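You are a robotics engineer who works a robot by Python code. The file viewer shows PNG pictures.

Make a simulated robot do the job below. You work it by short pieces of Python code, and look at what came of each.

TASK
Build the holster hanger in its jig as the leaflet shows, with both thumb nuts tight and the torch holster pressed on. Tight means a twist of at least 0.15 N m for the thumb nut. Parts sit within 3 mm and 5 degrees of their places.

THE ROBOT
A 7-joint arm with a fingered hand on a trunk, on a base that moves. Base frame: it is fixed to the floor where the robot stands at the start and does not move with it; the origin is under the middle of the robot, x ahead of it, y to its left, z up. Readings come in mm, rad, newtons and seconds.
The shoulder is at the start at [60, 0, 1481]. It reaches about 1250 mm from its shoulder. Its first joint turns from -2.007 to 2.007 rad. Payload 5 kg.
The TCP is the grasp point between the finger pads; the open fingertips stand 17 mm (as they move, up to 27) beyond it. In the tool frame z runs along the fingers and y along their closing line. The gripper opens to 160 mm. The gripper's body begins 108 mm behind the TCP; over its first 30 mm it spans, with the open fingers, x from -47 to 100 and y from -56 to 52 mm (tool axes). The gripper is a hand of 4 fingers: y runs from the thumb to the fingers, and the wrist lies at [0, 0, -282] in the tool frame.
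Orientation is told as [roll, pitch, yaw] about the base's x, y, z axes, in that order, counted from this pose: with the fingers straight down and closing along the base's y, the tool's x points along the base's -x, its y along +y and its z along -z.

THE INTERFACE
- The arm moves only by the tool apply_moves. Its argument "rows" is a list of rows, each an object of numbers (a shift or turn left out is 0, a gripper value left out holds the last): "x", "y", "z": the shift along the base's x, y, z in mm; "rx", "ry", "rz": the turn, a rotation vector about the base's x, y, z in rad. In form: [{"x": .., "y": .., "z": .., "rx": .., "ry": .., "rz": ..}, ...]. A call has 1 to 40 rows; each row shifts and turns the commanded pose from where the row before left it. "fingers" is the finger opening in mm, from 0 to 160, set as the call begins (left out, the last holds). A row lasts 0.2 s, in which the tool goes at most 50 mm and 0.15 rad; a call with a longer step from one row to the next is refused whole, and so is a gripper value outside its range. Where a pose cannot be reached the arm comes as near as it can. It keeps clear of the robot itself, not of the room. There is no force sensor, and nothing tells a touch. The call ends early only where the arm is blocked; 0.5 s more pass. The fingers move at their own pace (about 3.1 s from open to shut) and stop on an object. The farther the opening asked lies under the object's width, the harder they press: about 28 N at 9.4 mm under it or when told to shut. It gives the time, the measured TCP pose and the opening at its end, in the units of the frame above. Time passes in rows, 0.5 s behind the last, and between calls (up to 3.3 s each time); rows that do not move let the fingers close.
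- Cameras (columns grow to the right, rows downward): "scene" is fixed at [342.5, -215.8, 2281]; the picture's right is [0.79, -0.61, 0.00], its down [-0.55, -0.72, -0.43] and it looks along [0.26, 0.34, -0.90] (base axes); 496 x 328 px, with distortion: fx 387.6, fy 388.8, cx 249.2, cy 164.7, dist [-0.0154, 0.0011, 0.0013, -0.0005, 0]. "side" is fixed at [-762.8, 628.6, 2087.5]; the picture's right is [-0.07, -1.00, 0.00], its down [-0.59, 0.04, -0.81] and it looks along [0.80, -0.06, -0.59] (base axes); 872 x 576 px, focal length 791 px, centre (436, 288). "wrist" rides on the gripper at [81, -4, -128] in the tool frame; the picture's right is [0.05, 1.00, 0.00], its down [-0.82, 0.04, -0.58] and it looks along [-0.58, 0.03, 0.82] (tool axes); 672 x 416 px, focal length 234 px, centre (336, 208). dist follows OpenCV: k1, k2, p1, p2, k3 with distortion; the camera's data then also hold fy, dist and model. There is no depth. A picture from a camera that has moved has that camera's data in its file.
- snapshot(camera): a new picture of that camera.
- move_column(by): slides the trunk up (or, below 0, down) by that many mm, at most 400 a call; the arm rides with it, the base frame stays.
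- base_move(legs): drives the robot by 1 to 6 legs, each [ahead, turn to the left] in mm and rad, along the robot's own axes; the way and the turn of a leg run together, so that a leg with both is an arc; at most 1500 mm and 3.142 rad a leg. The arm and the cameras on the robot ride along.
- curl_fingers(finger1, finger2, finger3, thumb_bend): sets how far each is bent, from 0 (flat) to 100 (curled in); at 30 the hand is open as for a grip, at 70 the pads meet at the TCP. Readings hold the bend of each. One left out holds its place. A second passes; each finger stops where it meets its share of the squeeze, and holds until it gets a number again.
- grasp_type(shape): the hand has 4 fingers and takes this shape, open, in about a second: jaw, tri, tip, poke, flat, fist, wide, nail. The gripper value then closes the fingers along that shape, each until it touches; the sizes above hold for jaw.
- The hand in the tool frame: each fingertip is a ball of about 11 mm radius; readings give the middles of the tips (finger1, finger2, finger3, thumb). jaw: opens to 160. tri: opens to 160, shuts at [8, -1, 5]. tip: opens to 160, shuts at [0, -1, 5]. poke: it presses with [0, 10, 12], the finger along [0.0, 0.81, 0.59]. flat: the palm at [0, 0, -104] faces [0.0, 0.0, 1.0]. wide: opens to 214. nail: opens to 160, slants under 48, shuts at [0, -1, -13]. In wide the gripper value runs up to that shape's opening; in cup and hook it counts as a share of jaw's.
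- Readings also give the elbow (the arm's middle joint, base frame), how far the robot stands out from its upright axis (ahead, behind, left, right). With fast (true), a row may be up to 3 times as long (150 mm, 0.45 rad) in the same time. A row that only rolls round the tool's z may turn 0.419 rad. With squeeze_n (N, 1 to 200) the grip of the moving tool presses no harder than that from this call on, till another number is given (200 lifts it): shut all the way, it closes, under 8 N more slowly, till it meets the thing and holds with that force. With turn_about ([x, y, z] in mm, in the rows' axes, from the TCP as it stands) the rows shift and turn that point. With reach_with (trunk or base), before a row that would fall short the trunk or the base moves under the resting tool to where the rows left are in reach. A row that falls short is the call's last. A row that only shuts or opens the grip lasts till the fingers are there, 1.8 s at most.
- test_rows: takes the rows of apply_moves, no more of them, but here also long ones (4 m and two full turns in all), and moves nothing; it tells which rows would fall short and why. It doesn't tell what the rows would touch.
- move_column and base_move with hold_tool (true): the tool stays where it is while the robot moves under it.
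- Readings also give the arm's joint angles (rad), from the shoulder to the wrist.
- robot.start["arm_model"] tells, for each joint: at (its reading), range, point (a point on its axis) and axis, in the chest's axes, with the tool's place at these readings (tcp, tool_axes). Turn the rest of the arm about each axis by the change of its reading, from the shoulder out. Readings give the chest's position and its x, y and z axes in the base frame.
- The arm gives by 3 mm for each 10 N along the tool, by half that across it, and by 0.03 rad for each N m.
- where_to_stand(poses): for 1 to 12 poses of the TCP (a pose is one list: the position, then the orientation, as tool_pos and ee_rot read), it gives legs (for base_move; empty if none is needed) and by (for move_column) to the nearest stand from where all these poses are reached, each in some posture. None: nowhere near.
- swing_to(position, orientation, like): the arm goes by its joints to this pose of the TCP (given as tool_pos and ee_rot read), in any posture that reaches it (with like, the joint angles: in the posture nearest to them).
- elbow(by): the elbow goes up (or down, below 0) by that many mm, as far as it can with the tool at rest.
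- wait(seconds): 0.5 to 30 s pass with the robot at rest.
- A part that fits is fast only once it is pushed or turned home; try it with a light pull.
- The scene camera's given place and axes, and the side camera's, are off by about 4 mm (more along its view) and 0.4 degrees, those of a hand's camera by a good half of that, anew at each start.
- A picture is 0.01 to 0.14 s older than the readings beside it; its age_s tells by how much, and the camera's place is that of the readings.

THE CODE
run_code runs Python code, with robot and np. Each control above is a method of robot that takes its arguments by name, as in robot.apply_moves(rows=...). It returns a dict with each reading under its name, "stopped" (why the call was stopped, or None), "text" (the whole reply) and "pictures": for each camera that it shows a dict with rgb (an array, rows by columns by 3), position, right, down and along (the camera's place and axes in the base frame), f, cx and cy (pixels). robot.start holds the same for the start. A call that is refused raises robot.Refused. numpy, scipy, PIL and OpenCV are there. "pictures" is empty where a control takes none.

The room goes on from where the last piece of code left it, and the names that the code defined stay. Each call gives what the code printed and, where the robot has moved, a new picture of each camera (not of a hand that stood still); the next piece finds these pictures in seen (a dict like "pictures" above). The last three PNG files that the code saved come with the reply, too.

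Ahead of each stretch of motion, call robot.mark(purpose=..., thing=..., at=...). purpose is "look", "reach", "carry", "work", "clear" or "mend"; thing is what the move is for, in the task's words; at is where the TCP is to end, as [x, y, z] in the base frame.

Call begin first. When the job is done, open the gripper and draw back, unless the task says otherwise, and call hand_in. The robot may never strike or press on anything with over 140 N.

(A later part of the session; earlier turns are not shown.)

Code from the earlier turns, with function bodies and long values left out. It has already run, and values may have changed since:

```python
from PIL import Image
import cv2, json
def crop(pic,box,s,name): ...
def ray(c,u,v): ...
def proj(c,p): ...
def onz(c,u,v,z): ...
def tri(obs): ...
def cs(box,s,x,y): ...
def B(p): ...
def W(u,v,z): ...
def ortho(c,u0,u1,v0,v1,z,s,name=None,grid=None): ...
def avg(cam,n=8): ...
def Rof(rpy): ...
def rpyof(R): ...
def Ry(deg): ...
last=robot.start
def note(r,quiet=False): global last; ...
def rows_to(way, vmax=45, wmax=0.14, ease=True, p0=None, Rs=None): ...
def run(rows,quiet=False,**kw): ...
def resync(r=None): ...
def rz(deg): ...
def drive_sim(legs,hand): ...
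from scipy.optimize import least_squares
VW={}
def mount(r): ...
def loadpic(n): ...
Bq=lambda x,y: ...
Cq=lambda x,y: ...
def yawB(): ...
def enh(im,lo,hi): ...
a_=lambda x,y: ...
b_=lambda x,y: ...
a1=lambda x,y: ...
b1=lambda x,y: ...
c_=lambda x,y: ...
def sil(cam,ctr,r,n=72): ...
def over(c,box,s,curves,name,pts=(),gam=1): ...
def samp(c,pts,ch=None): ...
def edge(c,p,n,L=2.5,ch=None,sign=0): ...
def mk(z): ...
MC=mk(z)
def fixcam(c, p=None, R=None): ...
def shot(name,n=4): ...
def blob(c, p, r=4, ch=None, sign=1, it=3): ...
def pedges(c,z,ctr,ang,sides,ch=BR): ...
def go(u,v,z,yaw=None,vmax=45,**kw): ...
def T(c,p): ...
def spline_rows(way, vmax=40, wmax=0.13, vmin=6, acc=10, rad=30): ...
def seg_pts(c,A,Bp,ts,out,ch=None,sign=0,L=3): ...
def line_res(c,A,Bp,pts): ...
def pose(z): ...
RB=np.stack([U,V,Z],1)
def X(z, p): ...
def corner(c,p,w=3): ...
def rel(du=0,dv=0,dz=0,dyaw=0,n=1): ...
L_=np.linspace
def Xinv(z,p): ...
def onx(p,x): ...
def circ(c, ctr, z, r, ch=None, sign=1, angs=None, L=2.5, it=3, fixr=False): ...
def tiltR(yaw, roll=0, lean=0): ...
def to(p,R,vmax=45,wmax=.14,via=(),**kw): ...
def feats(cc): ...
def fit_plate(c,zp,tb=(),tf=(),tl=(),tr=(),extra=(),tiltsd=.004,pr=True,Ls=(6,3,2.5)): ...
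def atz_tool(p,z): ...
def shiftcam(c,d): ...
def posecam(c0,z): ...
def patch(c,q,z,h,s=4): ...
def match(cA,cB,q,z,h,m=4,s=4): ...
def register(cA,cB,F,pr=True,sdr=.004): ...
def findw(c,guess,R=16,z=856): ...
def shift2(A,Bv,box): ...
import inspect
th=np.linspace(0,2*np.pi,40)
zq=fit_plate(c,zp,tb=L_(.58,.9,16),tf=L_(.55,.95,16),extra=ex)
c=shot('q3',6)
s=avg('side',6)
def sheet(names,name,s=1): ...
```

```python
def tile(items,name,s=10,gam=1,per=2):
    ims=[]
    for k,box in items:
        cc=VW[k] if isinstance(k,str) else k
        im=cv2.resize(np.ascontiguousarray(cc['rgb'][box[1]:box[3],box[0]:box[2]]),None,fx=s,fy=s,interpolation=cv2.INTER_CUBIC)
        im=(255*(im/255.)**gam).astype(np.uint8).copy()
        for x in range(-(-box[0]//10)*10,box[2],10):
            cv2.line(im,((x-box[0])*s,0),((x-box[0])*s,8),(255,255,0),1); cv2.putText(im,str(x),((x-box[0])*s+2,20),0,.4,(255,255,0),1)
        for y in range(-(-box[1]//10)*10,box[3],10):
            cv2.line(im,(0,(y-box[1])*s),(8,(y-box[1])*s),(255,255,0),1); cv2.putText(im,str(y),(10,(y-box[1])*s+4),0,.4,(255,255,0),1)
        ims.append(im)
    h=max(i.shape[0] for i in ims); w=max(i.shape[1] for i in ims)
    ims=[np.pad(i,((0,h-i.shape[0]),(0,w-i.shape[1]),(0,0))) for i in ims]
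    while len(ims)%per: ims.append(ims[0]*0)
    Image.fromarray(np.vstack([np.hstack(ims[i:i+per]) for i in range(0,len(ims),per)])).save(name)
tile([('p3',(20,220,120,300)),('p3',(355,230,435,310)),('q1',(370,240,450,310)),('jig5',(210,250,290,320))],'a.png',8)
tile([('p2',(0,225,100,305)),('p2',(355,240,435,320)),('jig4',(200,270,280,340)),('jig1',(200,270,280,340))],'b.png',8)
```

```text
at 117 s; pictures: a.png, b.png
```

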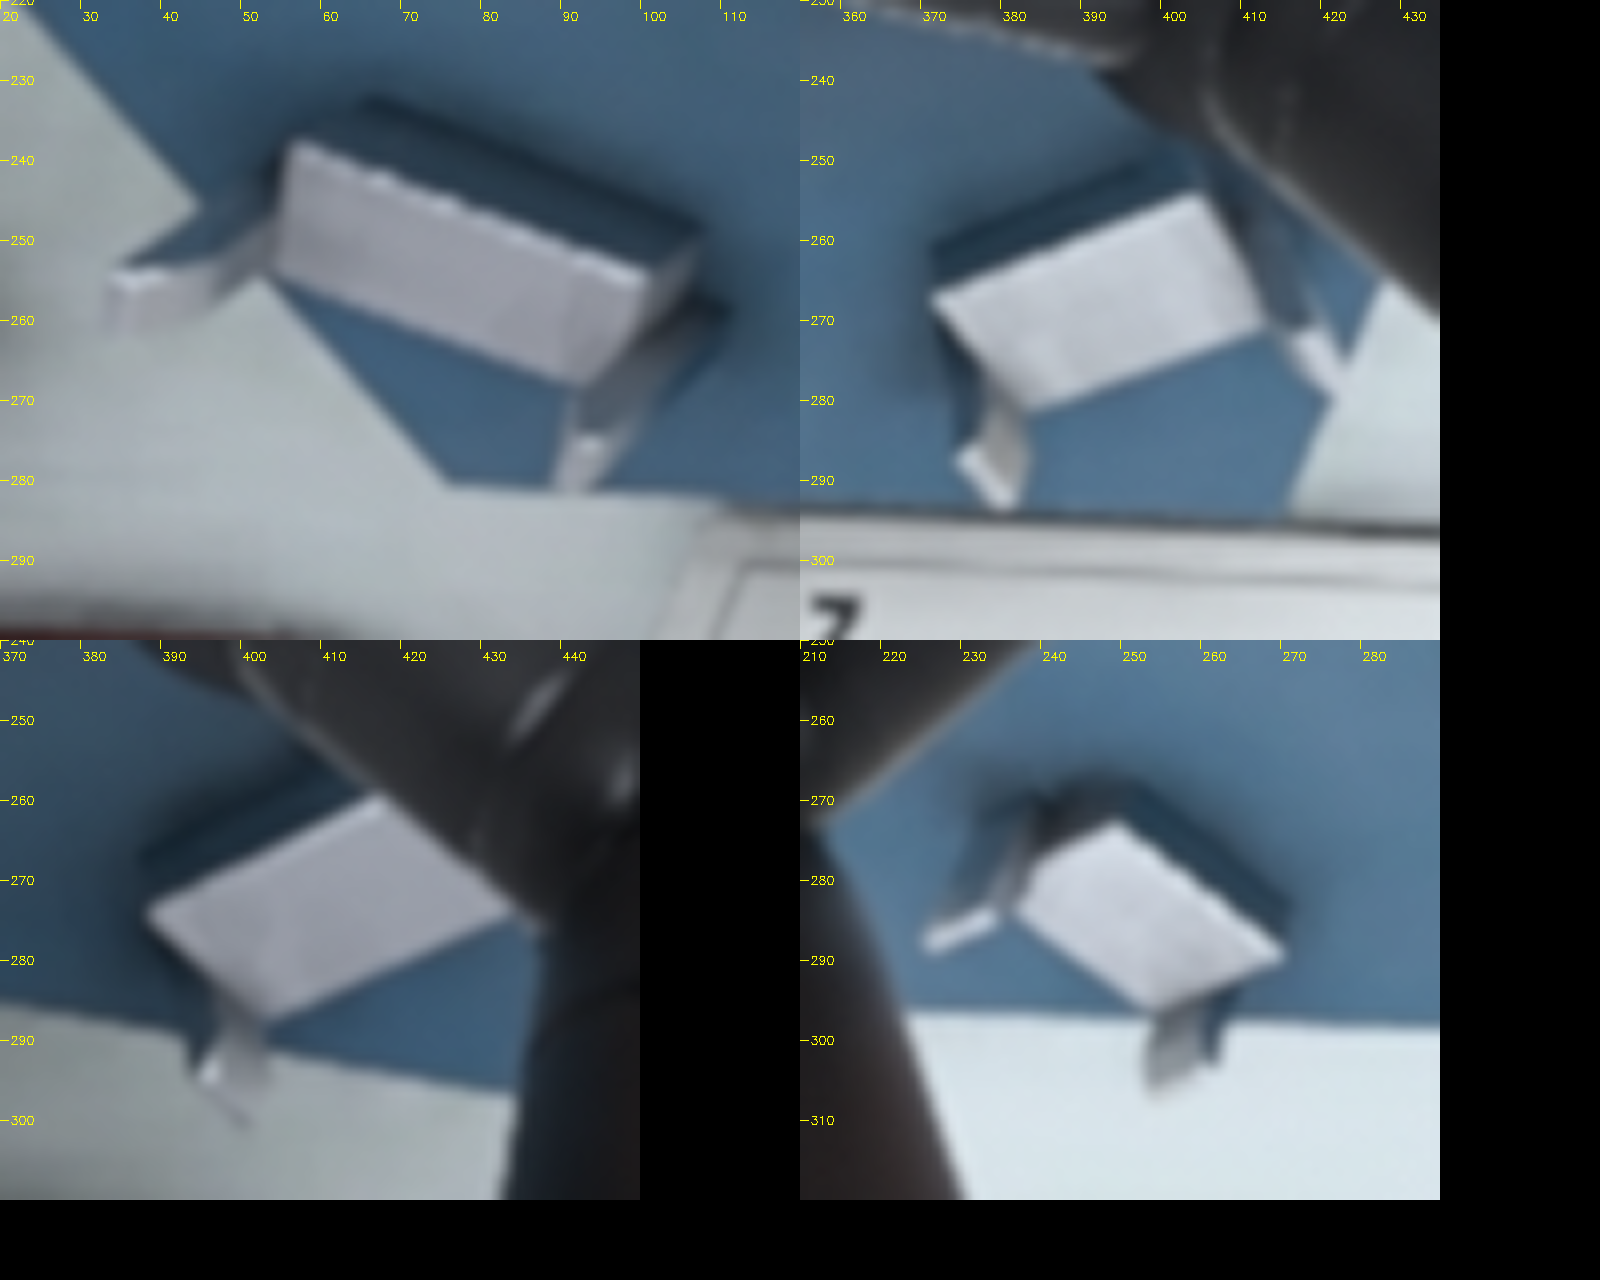

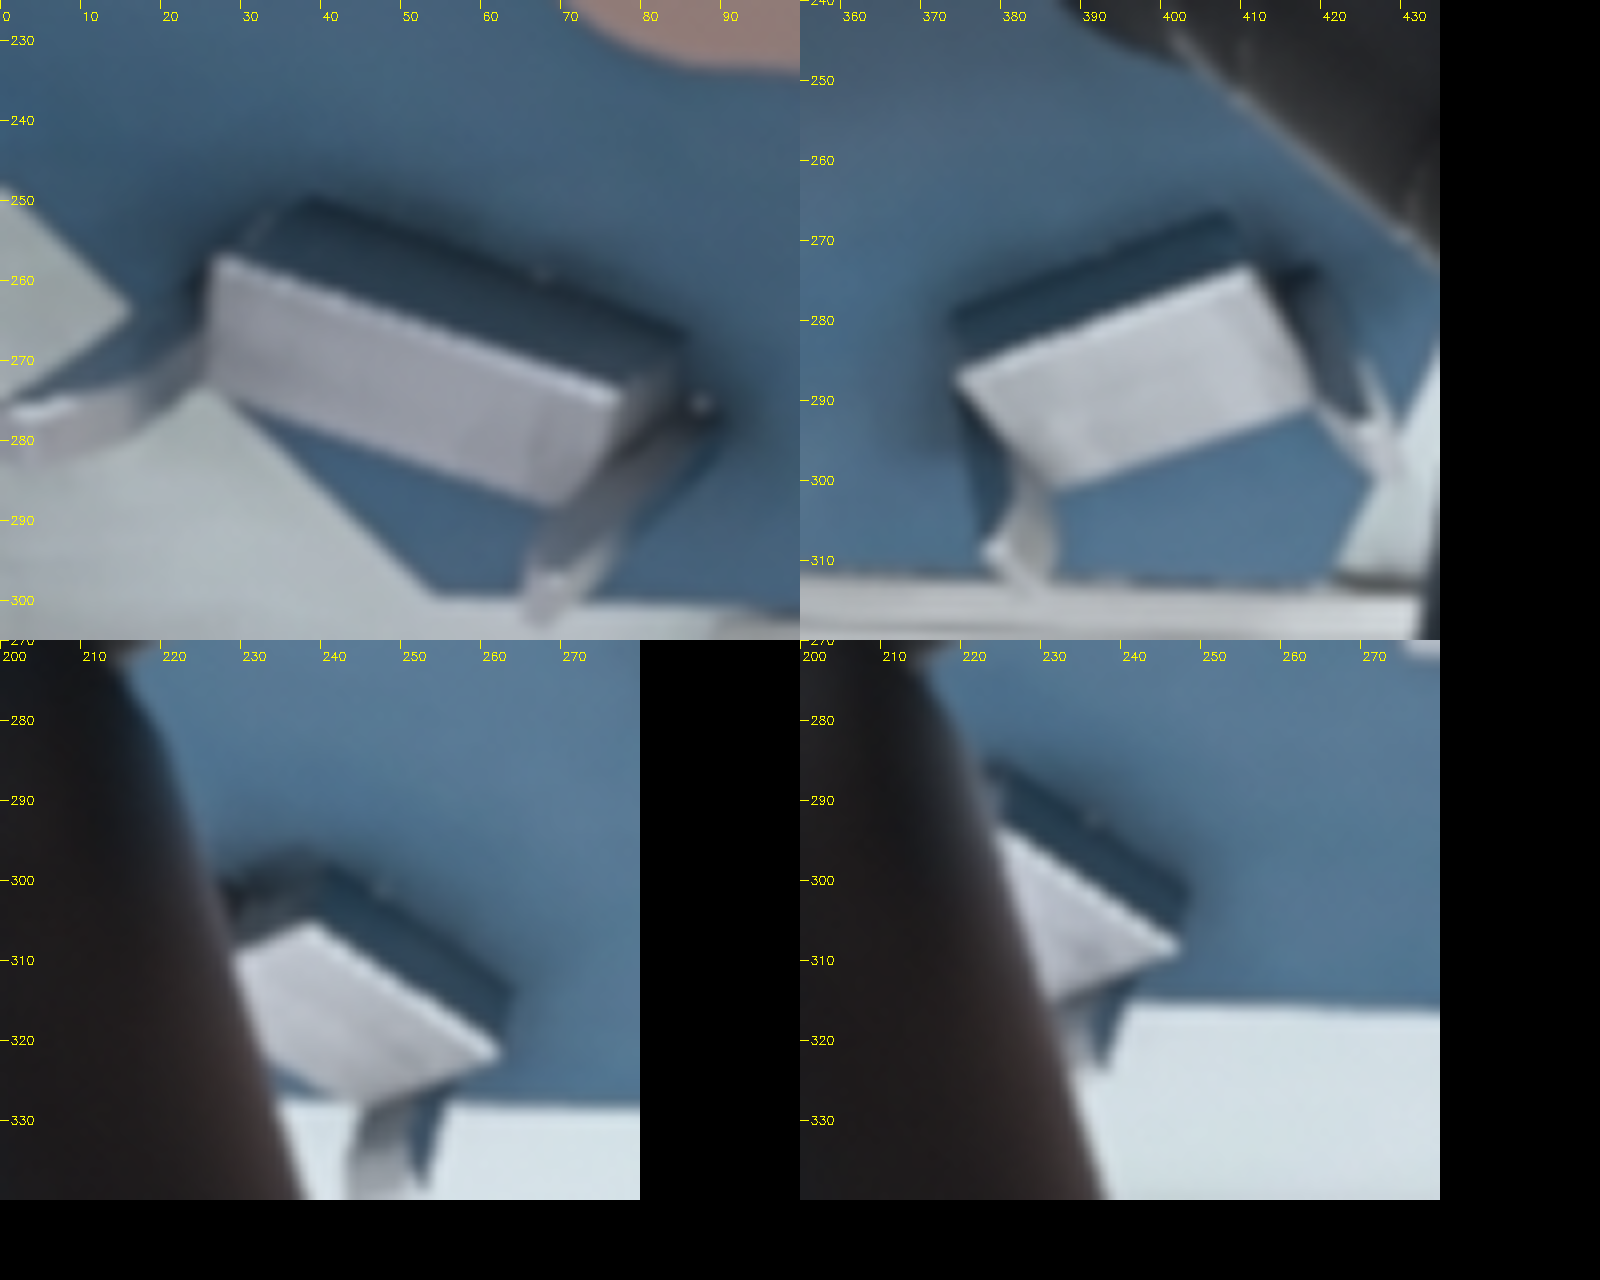

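```python
z0=np.array([159,688,879,0,0,np.radians(-.5)])
CV={};ZP={}
CV['p3']=fixcam(VW['p3']); CV['p2']=fixcam(VW['p2']); CV['jig5']=fixcam(VW['jig5']) if 'cR' in VW['jig5'] else None
print([ (k,'cR' in VW[k], 'raw' in VW[k]) for k in ('p3','p2','jig5','jig4','jig0')])
CV['jig5']=fixcam(VW['jig5']); CV['q1']=fixcam(VW['q1']); CV['q3']=fixcam(VW['q3'])
ZP['p3']=fit_plate(CV['p3'],z0,tf=L_(.03,.97,20),tb=L_(.8,.97,8),tl=L_(0,.3,6),tr=L_(0,1,10))
ZP['p2']=fit_plate(CV['p2'],z0,tf=L_(.03,.97,20),tb=L_(.8,.97,8),tl=L_(0,.3,6),tr=L_(0,1,10))
ZP['jig5']=fit_plate(CV['jig5'],z0,tf=L_(.03,.97,20),tb=L_(.45,.97,14),tl=L_(0,1,10),tr=L_(0,1,10))
ZP['q1']=zq
ZP['q3']=fit_plate(CV['q3'],z0,tf=L_(.5,.97,20),tb=L_(.5,.97,14),tr=L_(0,1,10))
def rayP(k,px):
    o,d=ray(CV[k],*px); z=ZP[k]; a=Xinv(z,o); b=Xinv(z,o+d*100); return a,(b-a)/np.linalg.norm(b-a)
def triP(obs):
    A=np.zeros((3,3));b=np.zeros(3);rs=[rayP(k,p) for k,p in obs]
    for o,d in rs: M=np.eye(3)-np.outer(d,d);A+=M;b+=M@o
    x=np.linalg.solve(A,b); return x.round(1),[round(float(np.linalg.norm(np.cross(x-o,d))),1) for o,d in rs]
def atP(k,px,z):
    o,d=rayP(k,px); return (o+d*(z-o[2])/d[2]).round(1)
print('left nest')
print(triP([('p3',(371,267)),('p2',(374,287)),('jig5',(249.5,272.3))]))
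print(triP([('p3',(405,253.7)),('p2',(411.3,273)),('jig5',(271,289.6))]))
print(triP([('p3',(413,270.5)),('p2',(419,290.5)),('jig5',(253.8,297))]))
print(triP([('p3',(383,282)),('p2',(386,302)),('jig5',(236.3,283.6))]))
print('right nest')
print(triP([('p3',(56.2,237.3)),('p2',(26.5,256.7)),('q1',(387.7,274.3))]))
print(triP([('p3',(101,253.8)),('p2',(77.6,273.8)),('q1',(417.5,259))]))
print(triP([('p3',(54,254.5)),('p2',(25.5,274)),('q1',(402.3,288.2))]))
print(atP('p3',(93,268.5),0),atP('q1',(434.5,273.6),0))
```

```text
[('p3', True, True), ('p2', True, True), ('jig5', True, True), ('jig4', True, True), ('jig0', False, False)]
plate [157.9 686.4 880.5] [1.68, 0.69, -0.05] cost 21.7 46
plate [158.6 685.6 876. ] [1.53, 0.28, 0.01] cost 32.8 46
plate [159.5 688.7 880.4] [-0.01, -0.53, -0.83] cost 18.9 56
plate [157.6 688.6 881.1] [-0.02, -0.19, -0.45] cost 2.0 46
left nest
(array([-125.5,   82.7,   -1.9]), [1.2, 0.1, 1.3])
(array([-153.3,   61.7,   -0.4]), [1.0, 0.4, 1.5])
(array([-164.9,   82. ,    1.3]), [1.6, 1.0, 2.5])
(array([-138.4,   97.2,    3.2]), [1.1, 1.0, 2.0])
right nest
(array([159.7,  65. ,  -4.8]), [0.1, 0.2, 0.3])
(array([136.1,  87.3,  -9. ]), [1.2, 1.5, 2.6])
(array([175.6,  87.4,  -5.3]), [0.4, 0.1, 0.5])
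[140.3  98.8   0. ] [142.4 101.4   0. ]
at 117 s; pictures: none, as the robot has not moved
```

```python
sc=shiftcam(avg('scene',8),(-11.5,-10.5,0))
ortho(sc,400,900,640,1120,864,2.6,'a.png',grid=50)
def atx_tool(p,x):
    o,d=ray(MC,*p); return (o+d*(x-o[0])/d[0]).round(1)
tile([('jig0',(90,130,600,400))],'b.png',3,gam=.6,per=1)
print(VW['jig0']['tips'] if 'tips' in VW['jig0'] else VW['jig0'].keys())
print(last['text'])
```

```text
[[ 30.7  59.7   6.6]
 [  0.7  60.2   5.8]
 [-30.1  60.7   6.6]
 [  0.3 -62.3   4.4]]
clock: 117.1
tool_pos: [702.3, 181.2, 928.6]
ee_rot: [0.001, 0.0, -0.77]
grip_width: 23.7
shape: nail
bend: [2.0, 70.0, 1.0, 54.0]
fingertips: [[30.6, 121.3, -13.1], [-0.9, 22.1, -13.3], [-29.4, 124.8, -15.5], [-0.8, -24.9, -13.4]]
joint angles: [-1.227, 0.628, -0.422, 2.189, 0.607, 0.438, -0.216]
elbow: [527.3, 30.4, 1610.2]
joints allow a turn about the tool's z of: [3.665, -4.363]
trunk travel left (down, up): [-586.0, 404.0]
robot x, y, heading: [423.5, -307.1, 0.274]
stands out: [536.0, 310.0, 500.0, 350.0]
chest position: [426.6, -306.4, 1231.4]
chest axes: [[0.9637, 0.2668, 0.0001], [-0.2668, 0.9637, -0.0003], [-0.0002, 0.0002, 1.0]]
at 117 s; pictures: a.png, b.png
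```

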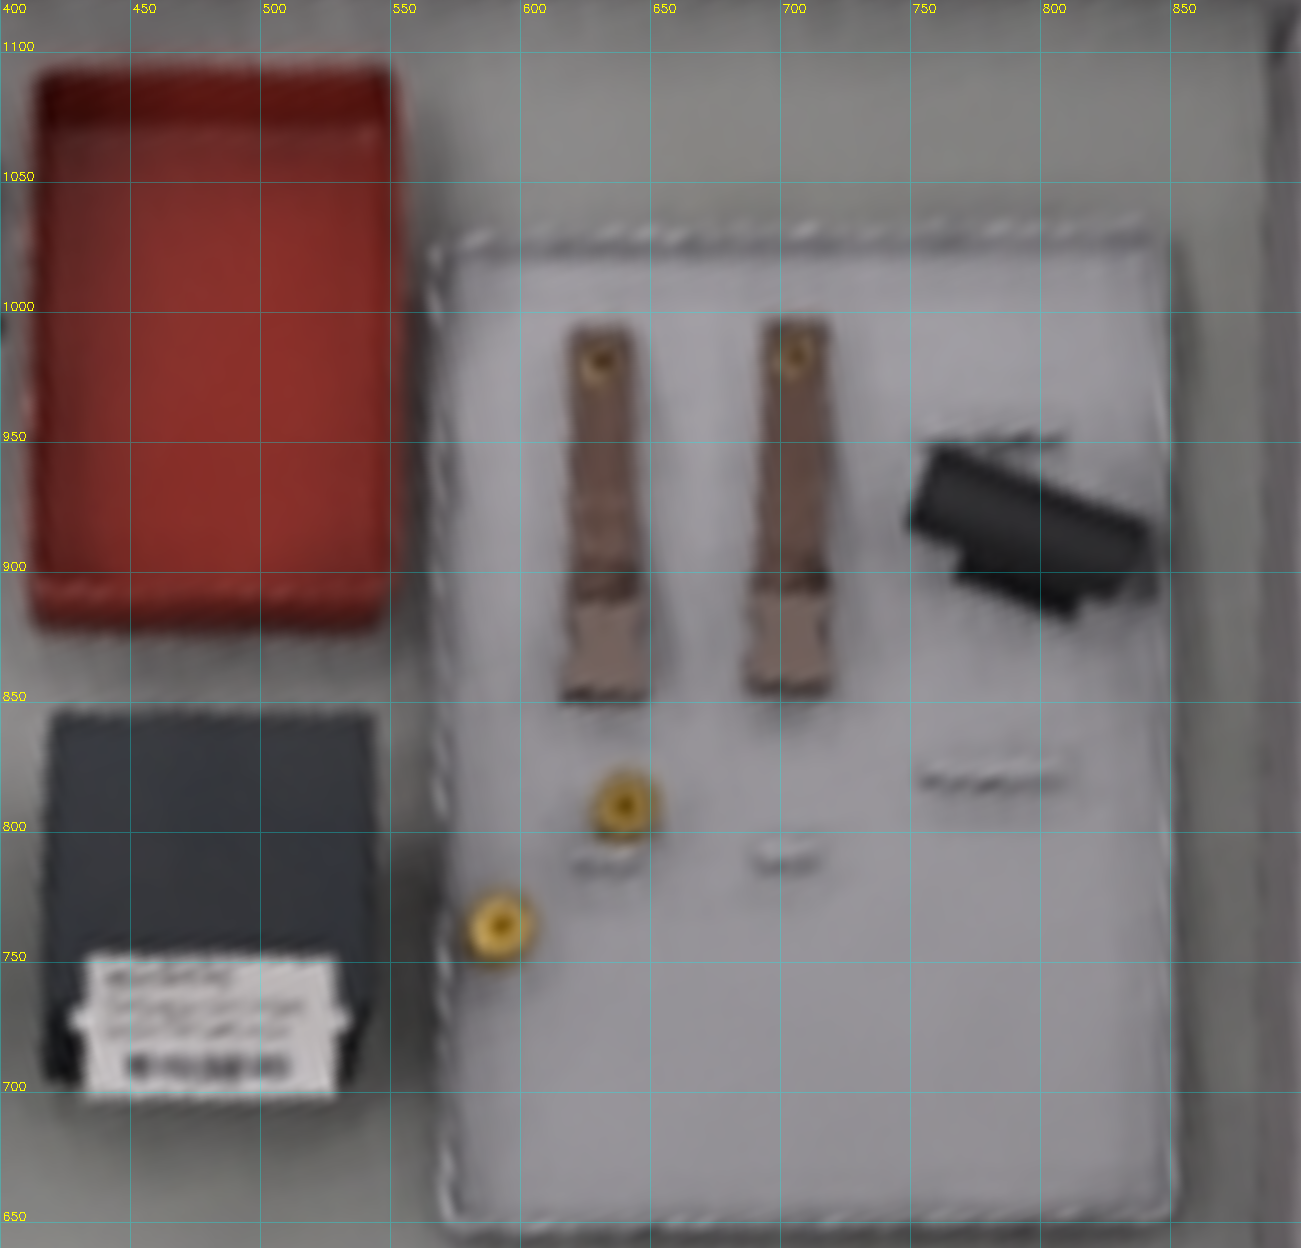

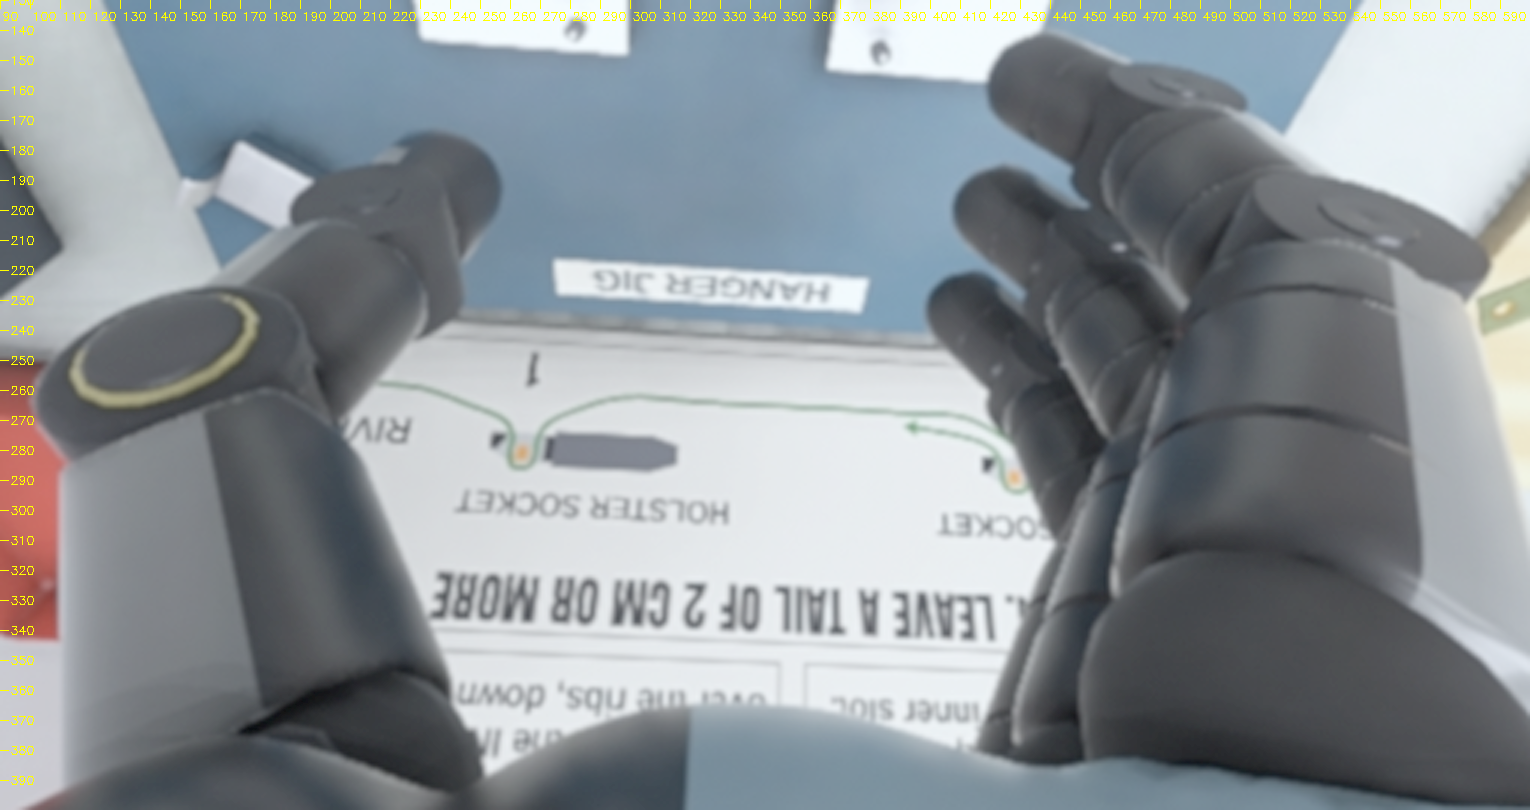

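```python
print('f1 distal',atx_tool((482,159),42),'mid',atx_tool((547,204),43))
print('th distal',atx_tool((206,195),13),'mid',atx_tool((145,246),15))
print('nail: f2 distal',atx_tool((415,207.5),12),'th distal',atx_tool((245,199),13),'mid',atx_tool((163,241),15))
tile([('tray0',(480,0,672,180)),('x0',(360,160,552,310))],'a.png',4,gam=.7)
tile([('x8',(560,0,672,130)),('x4_1',(350,240,462,360)),('w0',(290,0,490,100)),('x5',(340,260,452,360))],'b.png',5,gam=.7)
```

```text
f1 distal [ 42.   70.  -20.3] mid [ 43.   71.5 -60.3]
th distal [ 13.  -69.3 -19.2] mid [ 15.  -73.8 -60.3]
nail: f2 distal [ 12.   44.8 -20.4] th distal [ 13.  -47.8 -21.3] mid [ 15.  -68.8 -57.2]
at 117 s; pictures: a.png, b.png
```

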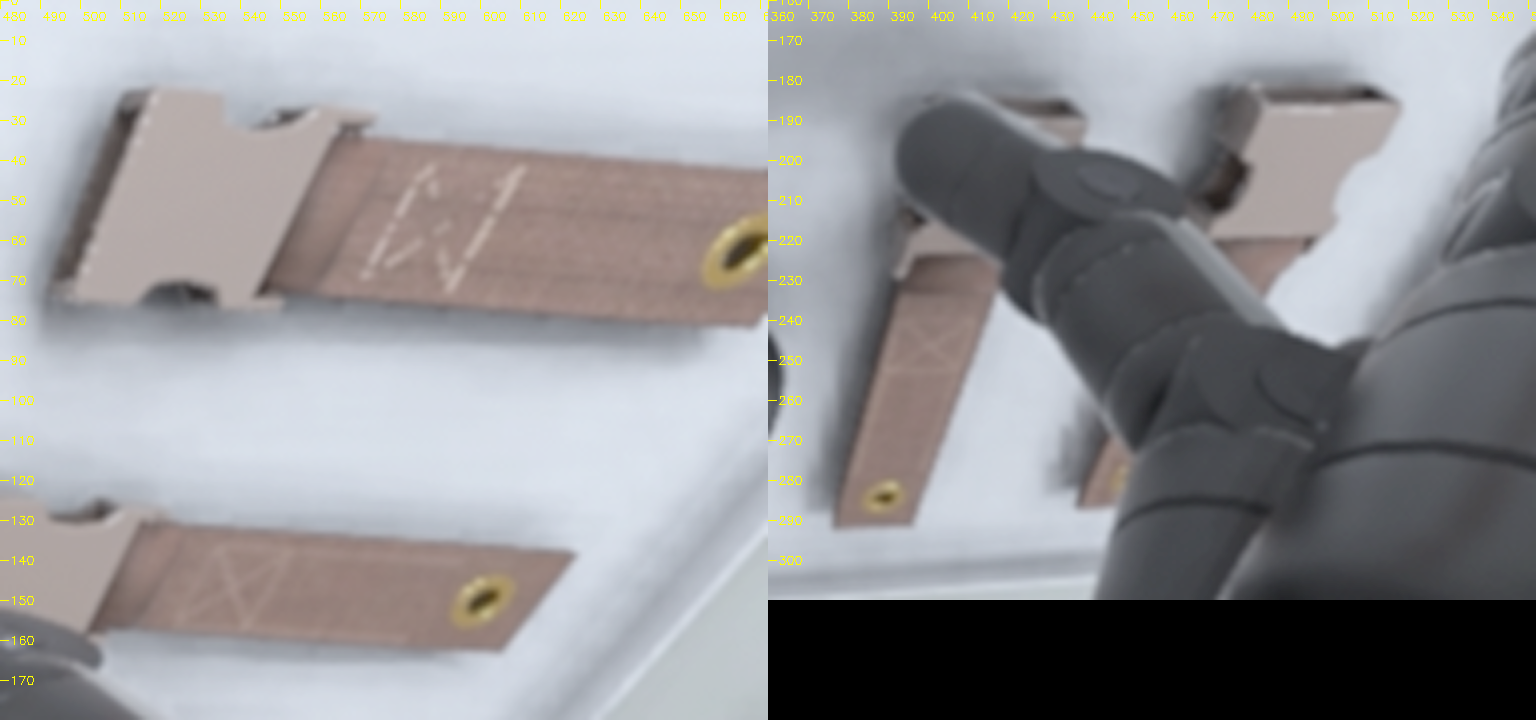

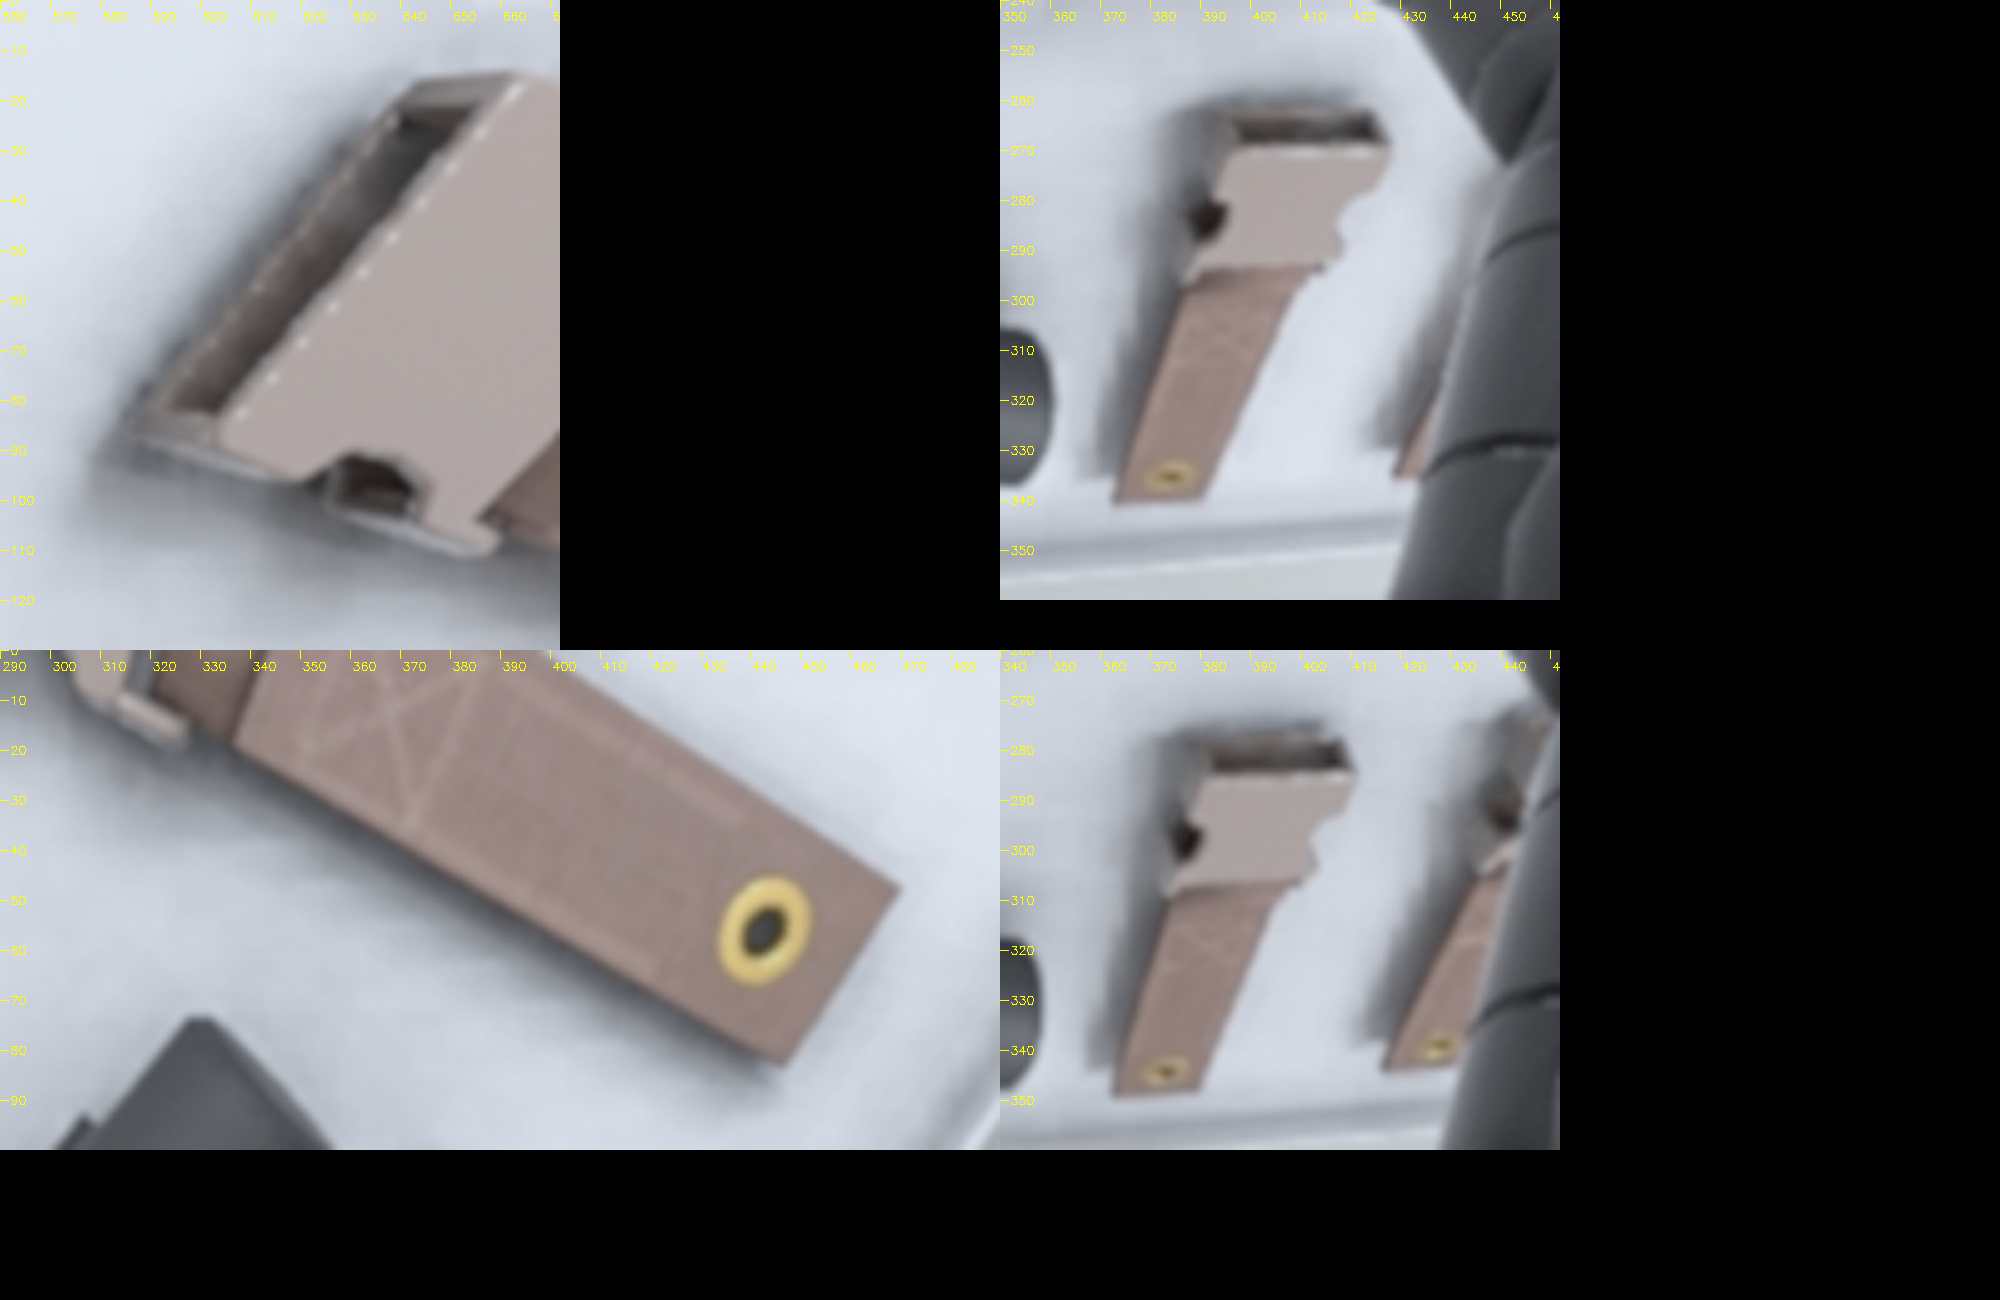

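```python
outl=[(-100,32.5,0),(100,32.5,0),(100,-32.5,0),(-100,-32.5,0),(-100,32.5,0)]
ZP['p3']=fit_plate(CV['p3'],z0+[0,-2,0,0,0,0],tf=L_(.03,.97,20),tb=L_(.76,.95,8),tl=L_(0,.3,6),tr=L_(0,1,10),tiltsd=.002,Ls=(4,3,2.5))
def ovp(k,box,s,name):
    cc=CV[k];z=ZP[k]
    cur=[proj(cc,X(z,outl))]+[proj(cc,X(z,np.c_[a+3*np.cos(th),b+3*np.sin(th),0*th+h])) for a,b,h in[(84.7,-7.6,0),(-84.7,-7.6,0),(84.7,-7.6,12.5),(-84.7,-7.6,12.5),(0,14,5),(0,-14,5),(45,18,0),(-45,18,0)]]
    over(cc,box,s,cur,name)
ovp('p3',(20,110,440,310),4,'a.png'); ovp('jig5',(200,0,420,320),4,'b.png')
```

```text
plate [157.7 686.7 879.6] [1.32, 0.09, -0.25] cost 28.2 46
at 117 s; pictures: a.png, b.png
```

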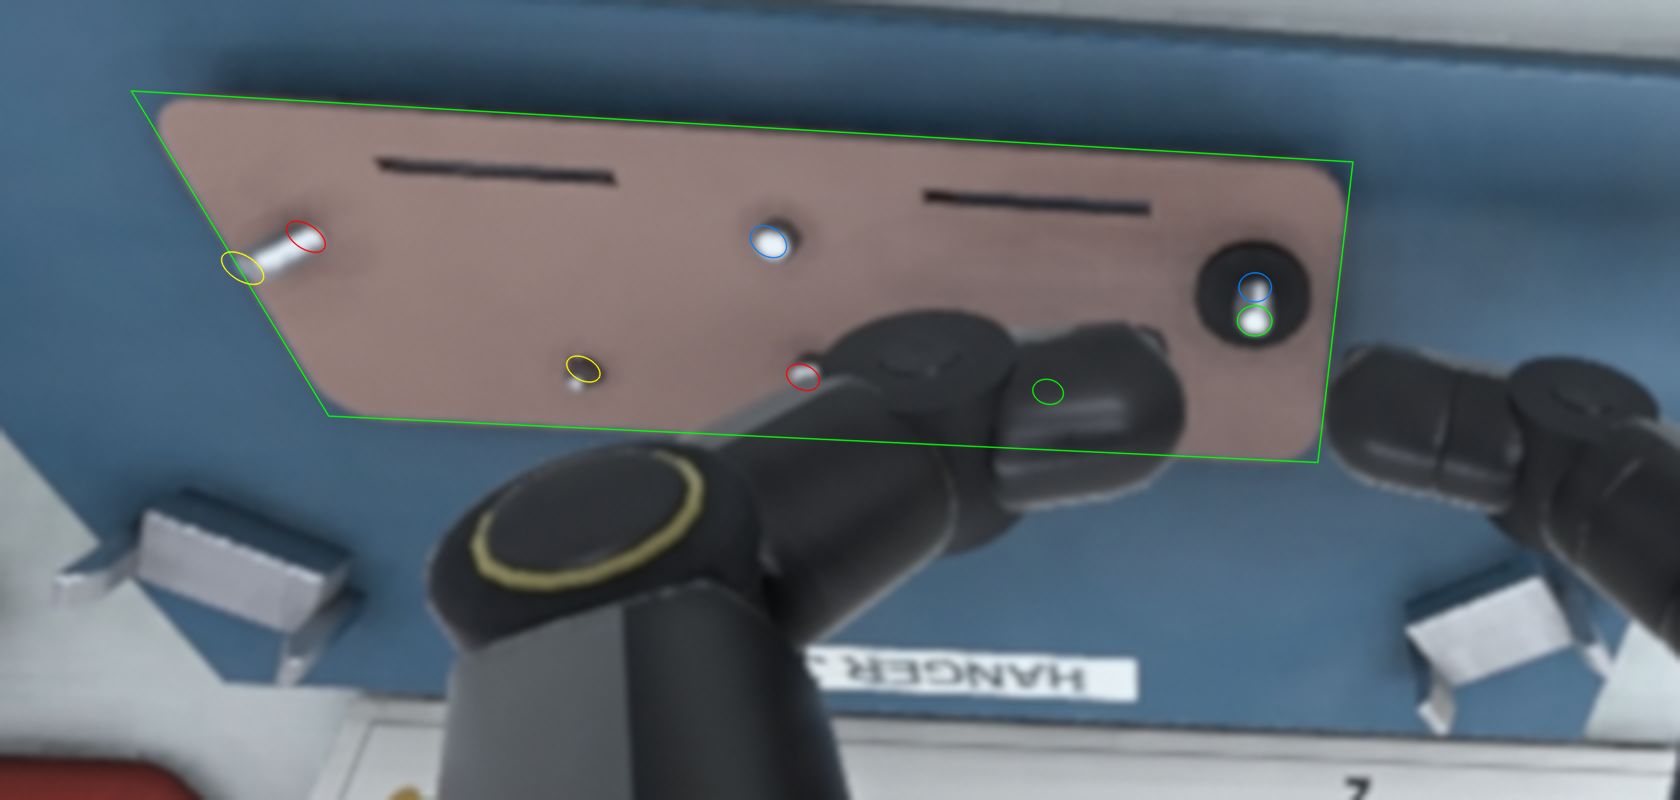

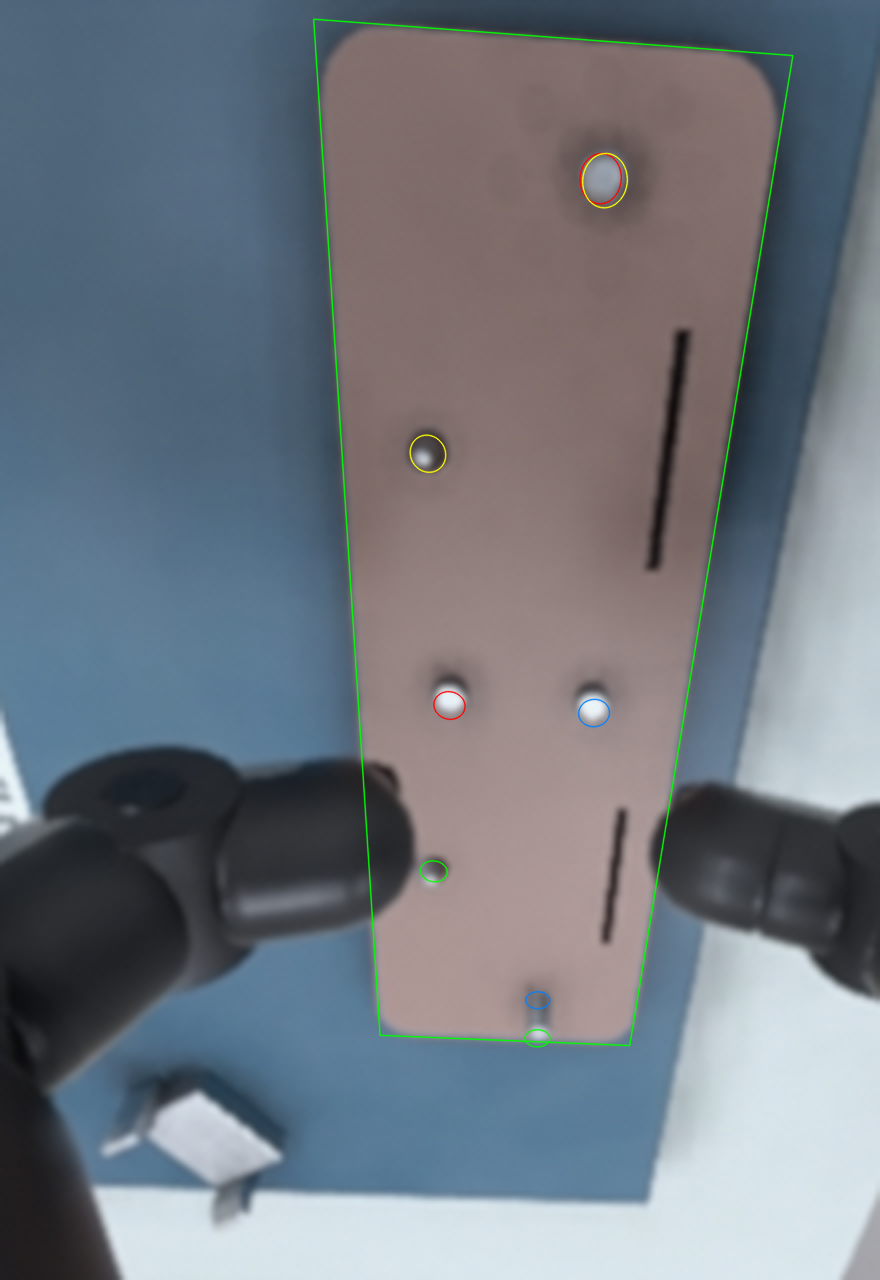

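```python
def nest(par,side):
    al,s0,s1,w,zn=par; a=np.array([side*np.sin(al),np.cos(al),0]); n=np.array([side*np.cos(al),-np.sin(al),0]); st=np.array([side*84.7,-7.6,zn])
    # order: near-inner, near-outer, far-outer, far-inner
    return np.array([st+a*s0-n*w/2,st+a*s0+n*w/2,st+a*s1+n*w/2,st+a*s1-n*w/2])
OB={'p3':[(-1,0,(371,267)),(-1,1,(405,253.7)),(-1,2,(413,270.5)),(-1,3,(383,282)),(1,1,(56.2,237.3)),(1,0,(101,253.8)),(1,2,(54,254.5))],
'p2':[(-1,0,(374,287)),(-1,1,(411.3,273)),(-1,2,(419,290.5)),(-1,3,(386,302)),(1,1,(26.5,256.7)),(1,0,(77.6,273.8)),(1,2,(25.5,274))],
'jig5':[(-1,0,(249.5,272.3)),(-1,1,(271,289.6)),(-1,2,(253.8,297)),(-1,3,(236.3,283.6))],
'q1':[(1,1,(387.7,274.3)),(1,0,(417.5,259)),(1,2,(402.3,288.2)),(1,3,(434.5,273.6))]}
keys=list(OB)
# plate points seen in each view, taken from each view's own plate fit
PP={'p3':[(84.7,-7.6,0),(-84.7,-7.6,0),(45,18,0),(0,-14,5)],'p2':[(84.7,-7.6,0),(-84.7,-7.6,0),(45,18,0),(0,-14,5)],'jig5':[(84.7,-7.6,0),(-84.7,-7.6,0),(45,18,0),(-45,18,0),(0,-14,5)],'q1':[(84.7,-7.6,0),(45,18,0),(0,-14,5),(0,14,5)]}
def res(x):
    o=[]
    for i,k in enumerate(keys):
        z=x[5+6*i:11+6*i]
        for sd,j,px in OB[k]: o+=list((proj(CV[k],X(z,nest(x[:5],sd)[j]))[0]-px)/.6)
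        for p in PP[k]: o+=list((proj(CV[k],X(z,p))[0]-proj(CV[k],X(ZP[k],p))[0])/.5)
        o+=list(z[3:5]/.008)
    return np.array(o)
x0=np.r_[np.radians(35),96,118,34,0,np.concatenate([ZP[k] for k in keys])]
f=least_squares(res,x0,loss='soft_l1'); print(np.degrees(f.x[0]),f.x[1:5],f.cost,len(f.fun))
for i,k in enumerate(keys): print(k,f.x[5+6*i:8+6*i],np.degrees(f.x[8+6*i:11+6*i]).round(2).tolist())
NP=f.x[:5].copy()
print(robot.test_rows(rows=rows_to([(W(631,925,1000),np.array([0,0,np.radians(-102)])),(W(631,925,868),np.zeros(3))],vmax=150,wmax=.45))['text'])
```

```text
34.6723930832337 [ 96.3 122.5  33.6   0.3] 34.5335501543781 86
p3 [157.7 686.6 879.7] [0.36, 0.3, -0.34]
p2 [158.7 685.7 875.7] [0.22, 0.32, -0.2]
jig5 [159.5 688.7 880.1] [0.16, -0.12, -0.89]
q1 [158.1 688.7 880.9] [0.06, -0.2, -0.99]
every row is in reach
fingertips at the last pose, as now bent (base frame): [[1213.0, -90.0, 880.0], [1132.0, -24.0, 879.0], [1165.0, -126.0, 882.0], [1106.0, 15.0, 881.0]]
at 117 s; pictures: scene, wrist, side
```

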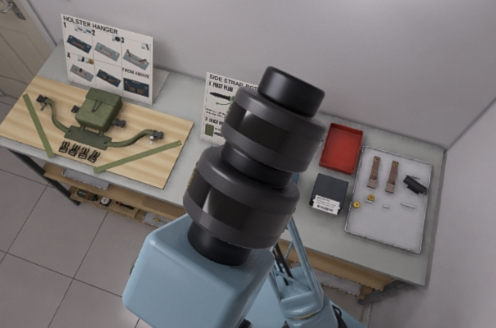

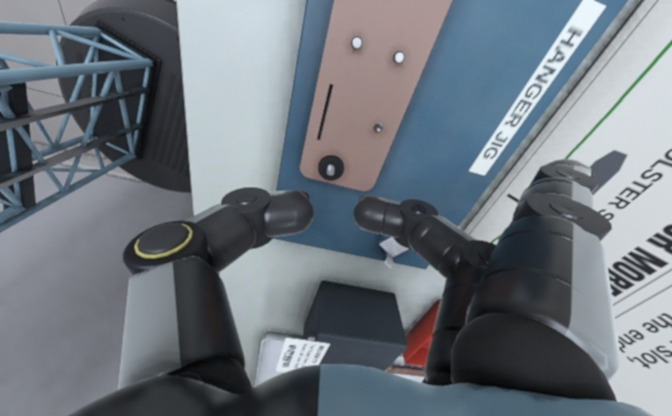

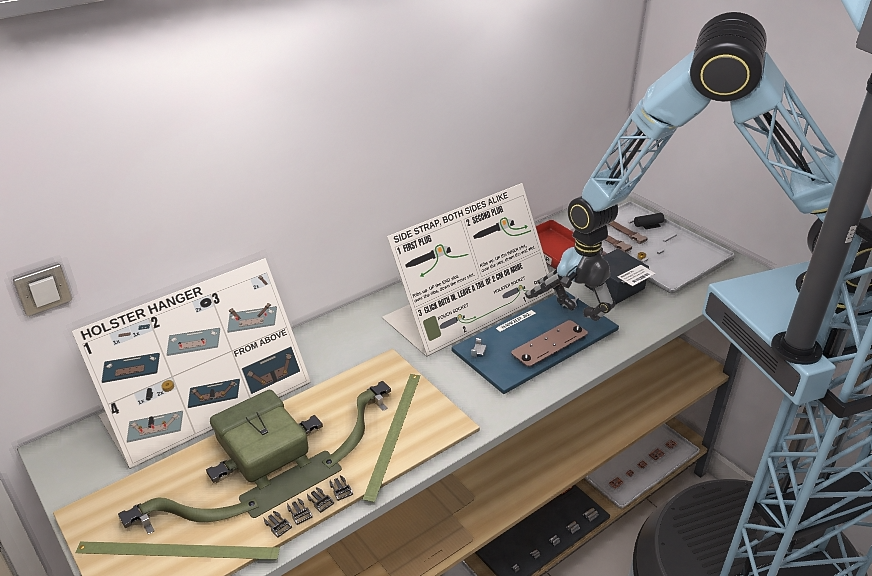

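```python
robot.mark(purpose='reach',thing='first strap',at=W(631,922,869).tolist())
r=note(robot.curl_fingers(finger1=100,finger2=59,finger3=100,thumb_bend=59))
print(r['bend'],r['fingertips'],r['shape'])
c=shot('s0',3)
crop(avg('side',3),(500,220,660,360),7,'a.png')
```

```text
t 118.4 stop None | B [242.2 683.8 928.3] yawB -77.9 err [-0.8  0.8 -1.7] mrad [-0.   0.   1.4] grip 117.4 q [-1.227, 0.628, -0.424, 2.189, 0.606, 0.438, -0.215]
[16.0, 71.0, 13.0, 59.0] [[29.3, 106.7, -0.6], [0.2, 17.0, -8.8], [-29.4, 112.2, -4.3], [-0.5, -22.2, -9.4]] fingers
at 118 s; pictures: scene, wrist, side, a.png
```

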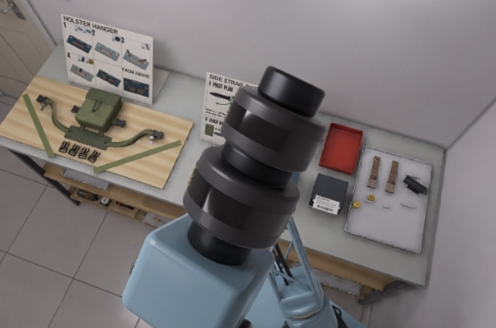

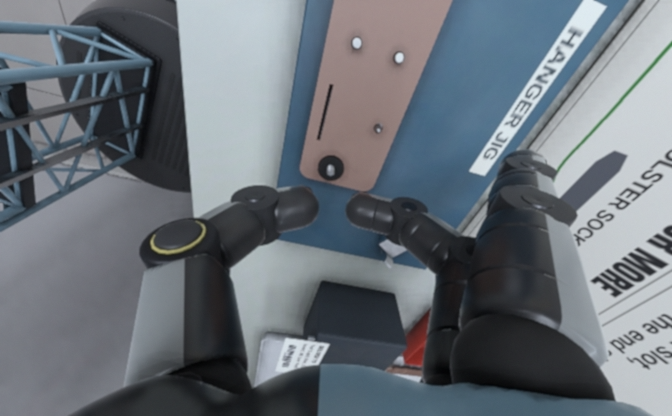

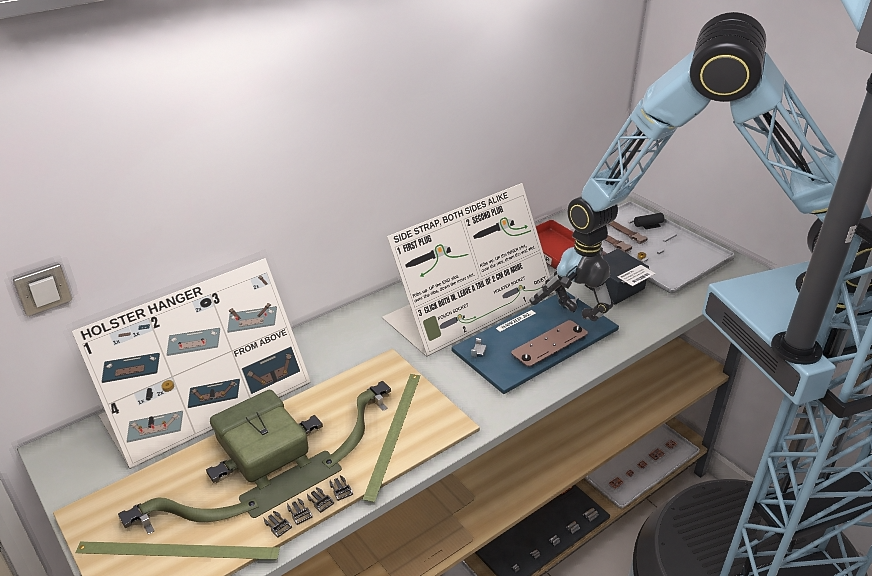

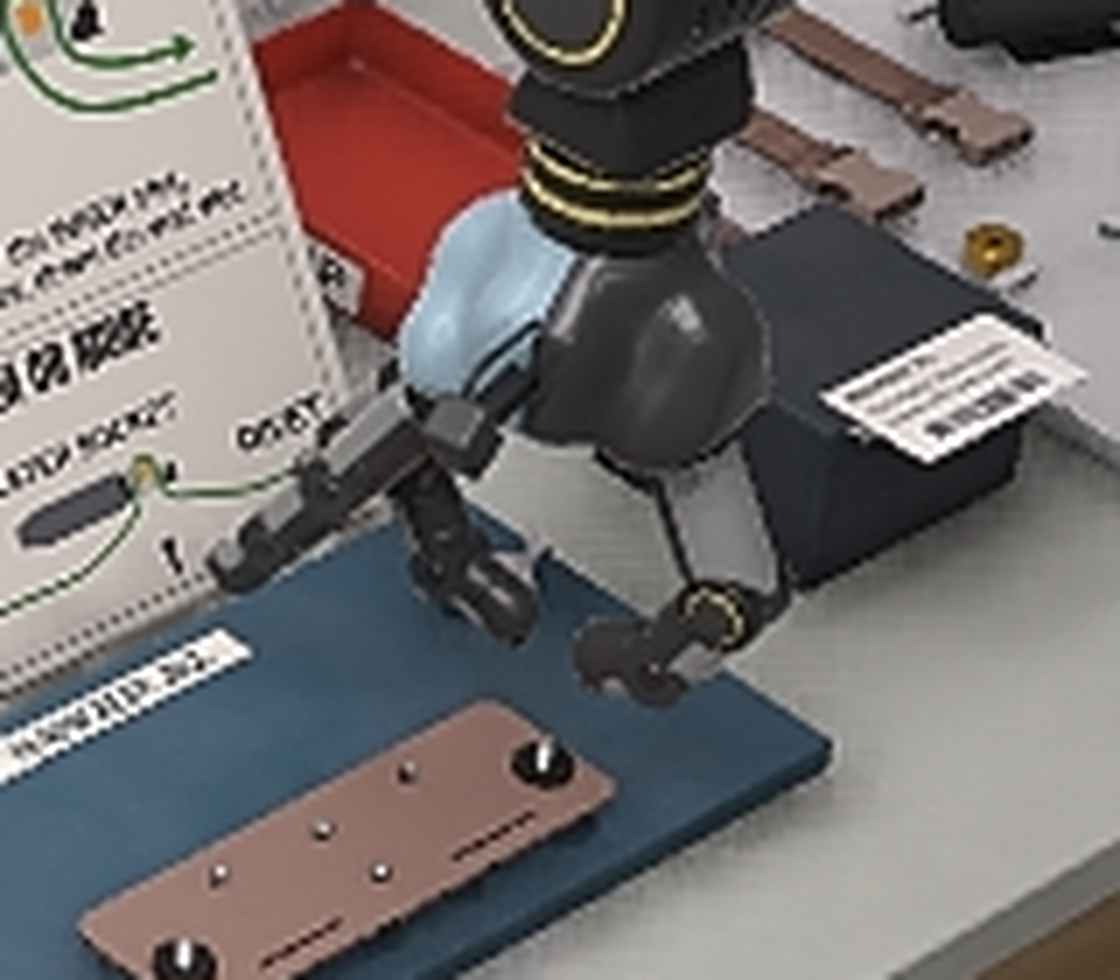

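```python
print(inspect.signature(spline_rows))
rows=spline_rows([(W(300,715,990),-15),(W(450,790,1010),-50),(W(595,895,985),-90),(W(631,922,930),-102)],vmax=32)
print(len(rows))
r=run(rows,squeeze_n=15); print(r['bend'],r['fingertips'],r['shape'])
c=shot('s1',4)
Image.fromarray(c['rgb']).resize((1344,832),Image.LANCZOS).save('w.png')
```

```text
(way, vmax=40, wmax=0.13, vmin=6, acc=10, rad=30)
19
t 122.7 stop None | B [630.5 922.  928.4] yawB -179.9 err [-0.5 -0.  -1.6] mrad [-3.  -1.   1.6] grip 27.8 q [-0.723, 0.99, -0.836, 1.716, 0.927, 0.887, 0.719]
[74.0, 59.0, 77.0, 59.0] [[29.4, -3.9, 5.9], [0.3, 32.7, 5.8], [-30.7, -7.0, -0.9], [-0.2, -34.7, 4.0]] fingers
at 123 s; pictures: scene, wrist, side, w.png
```

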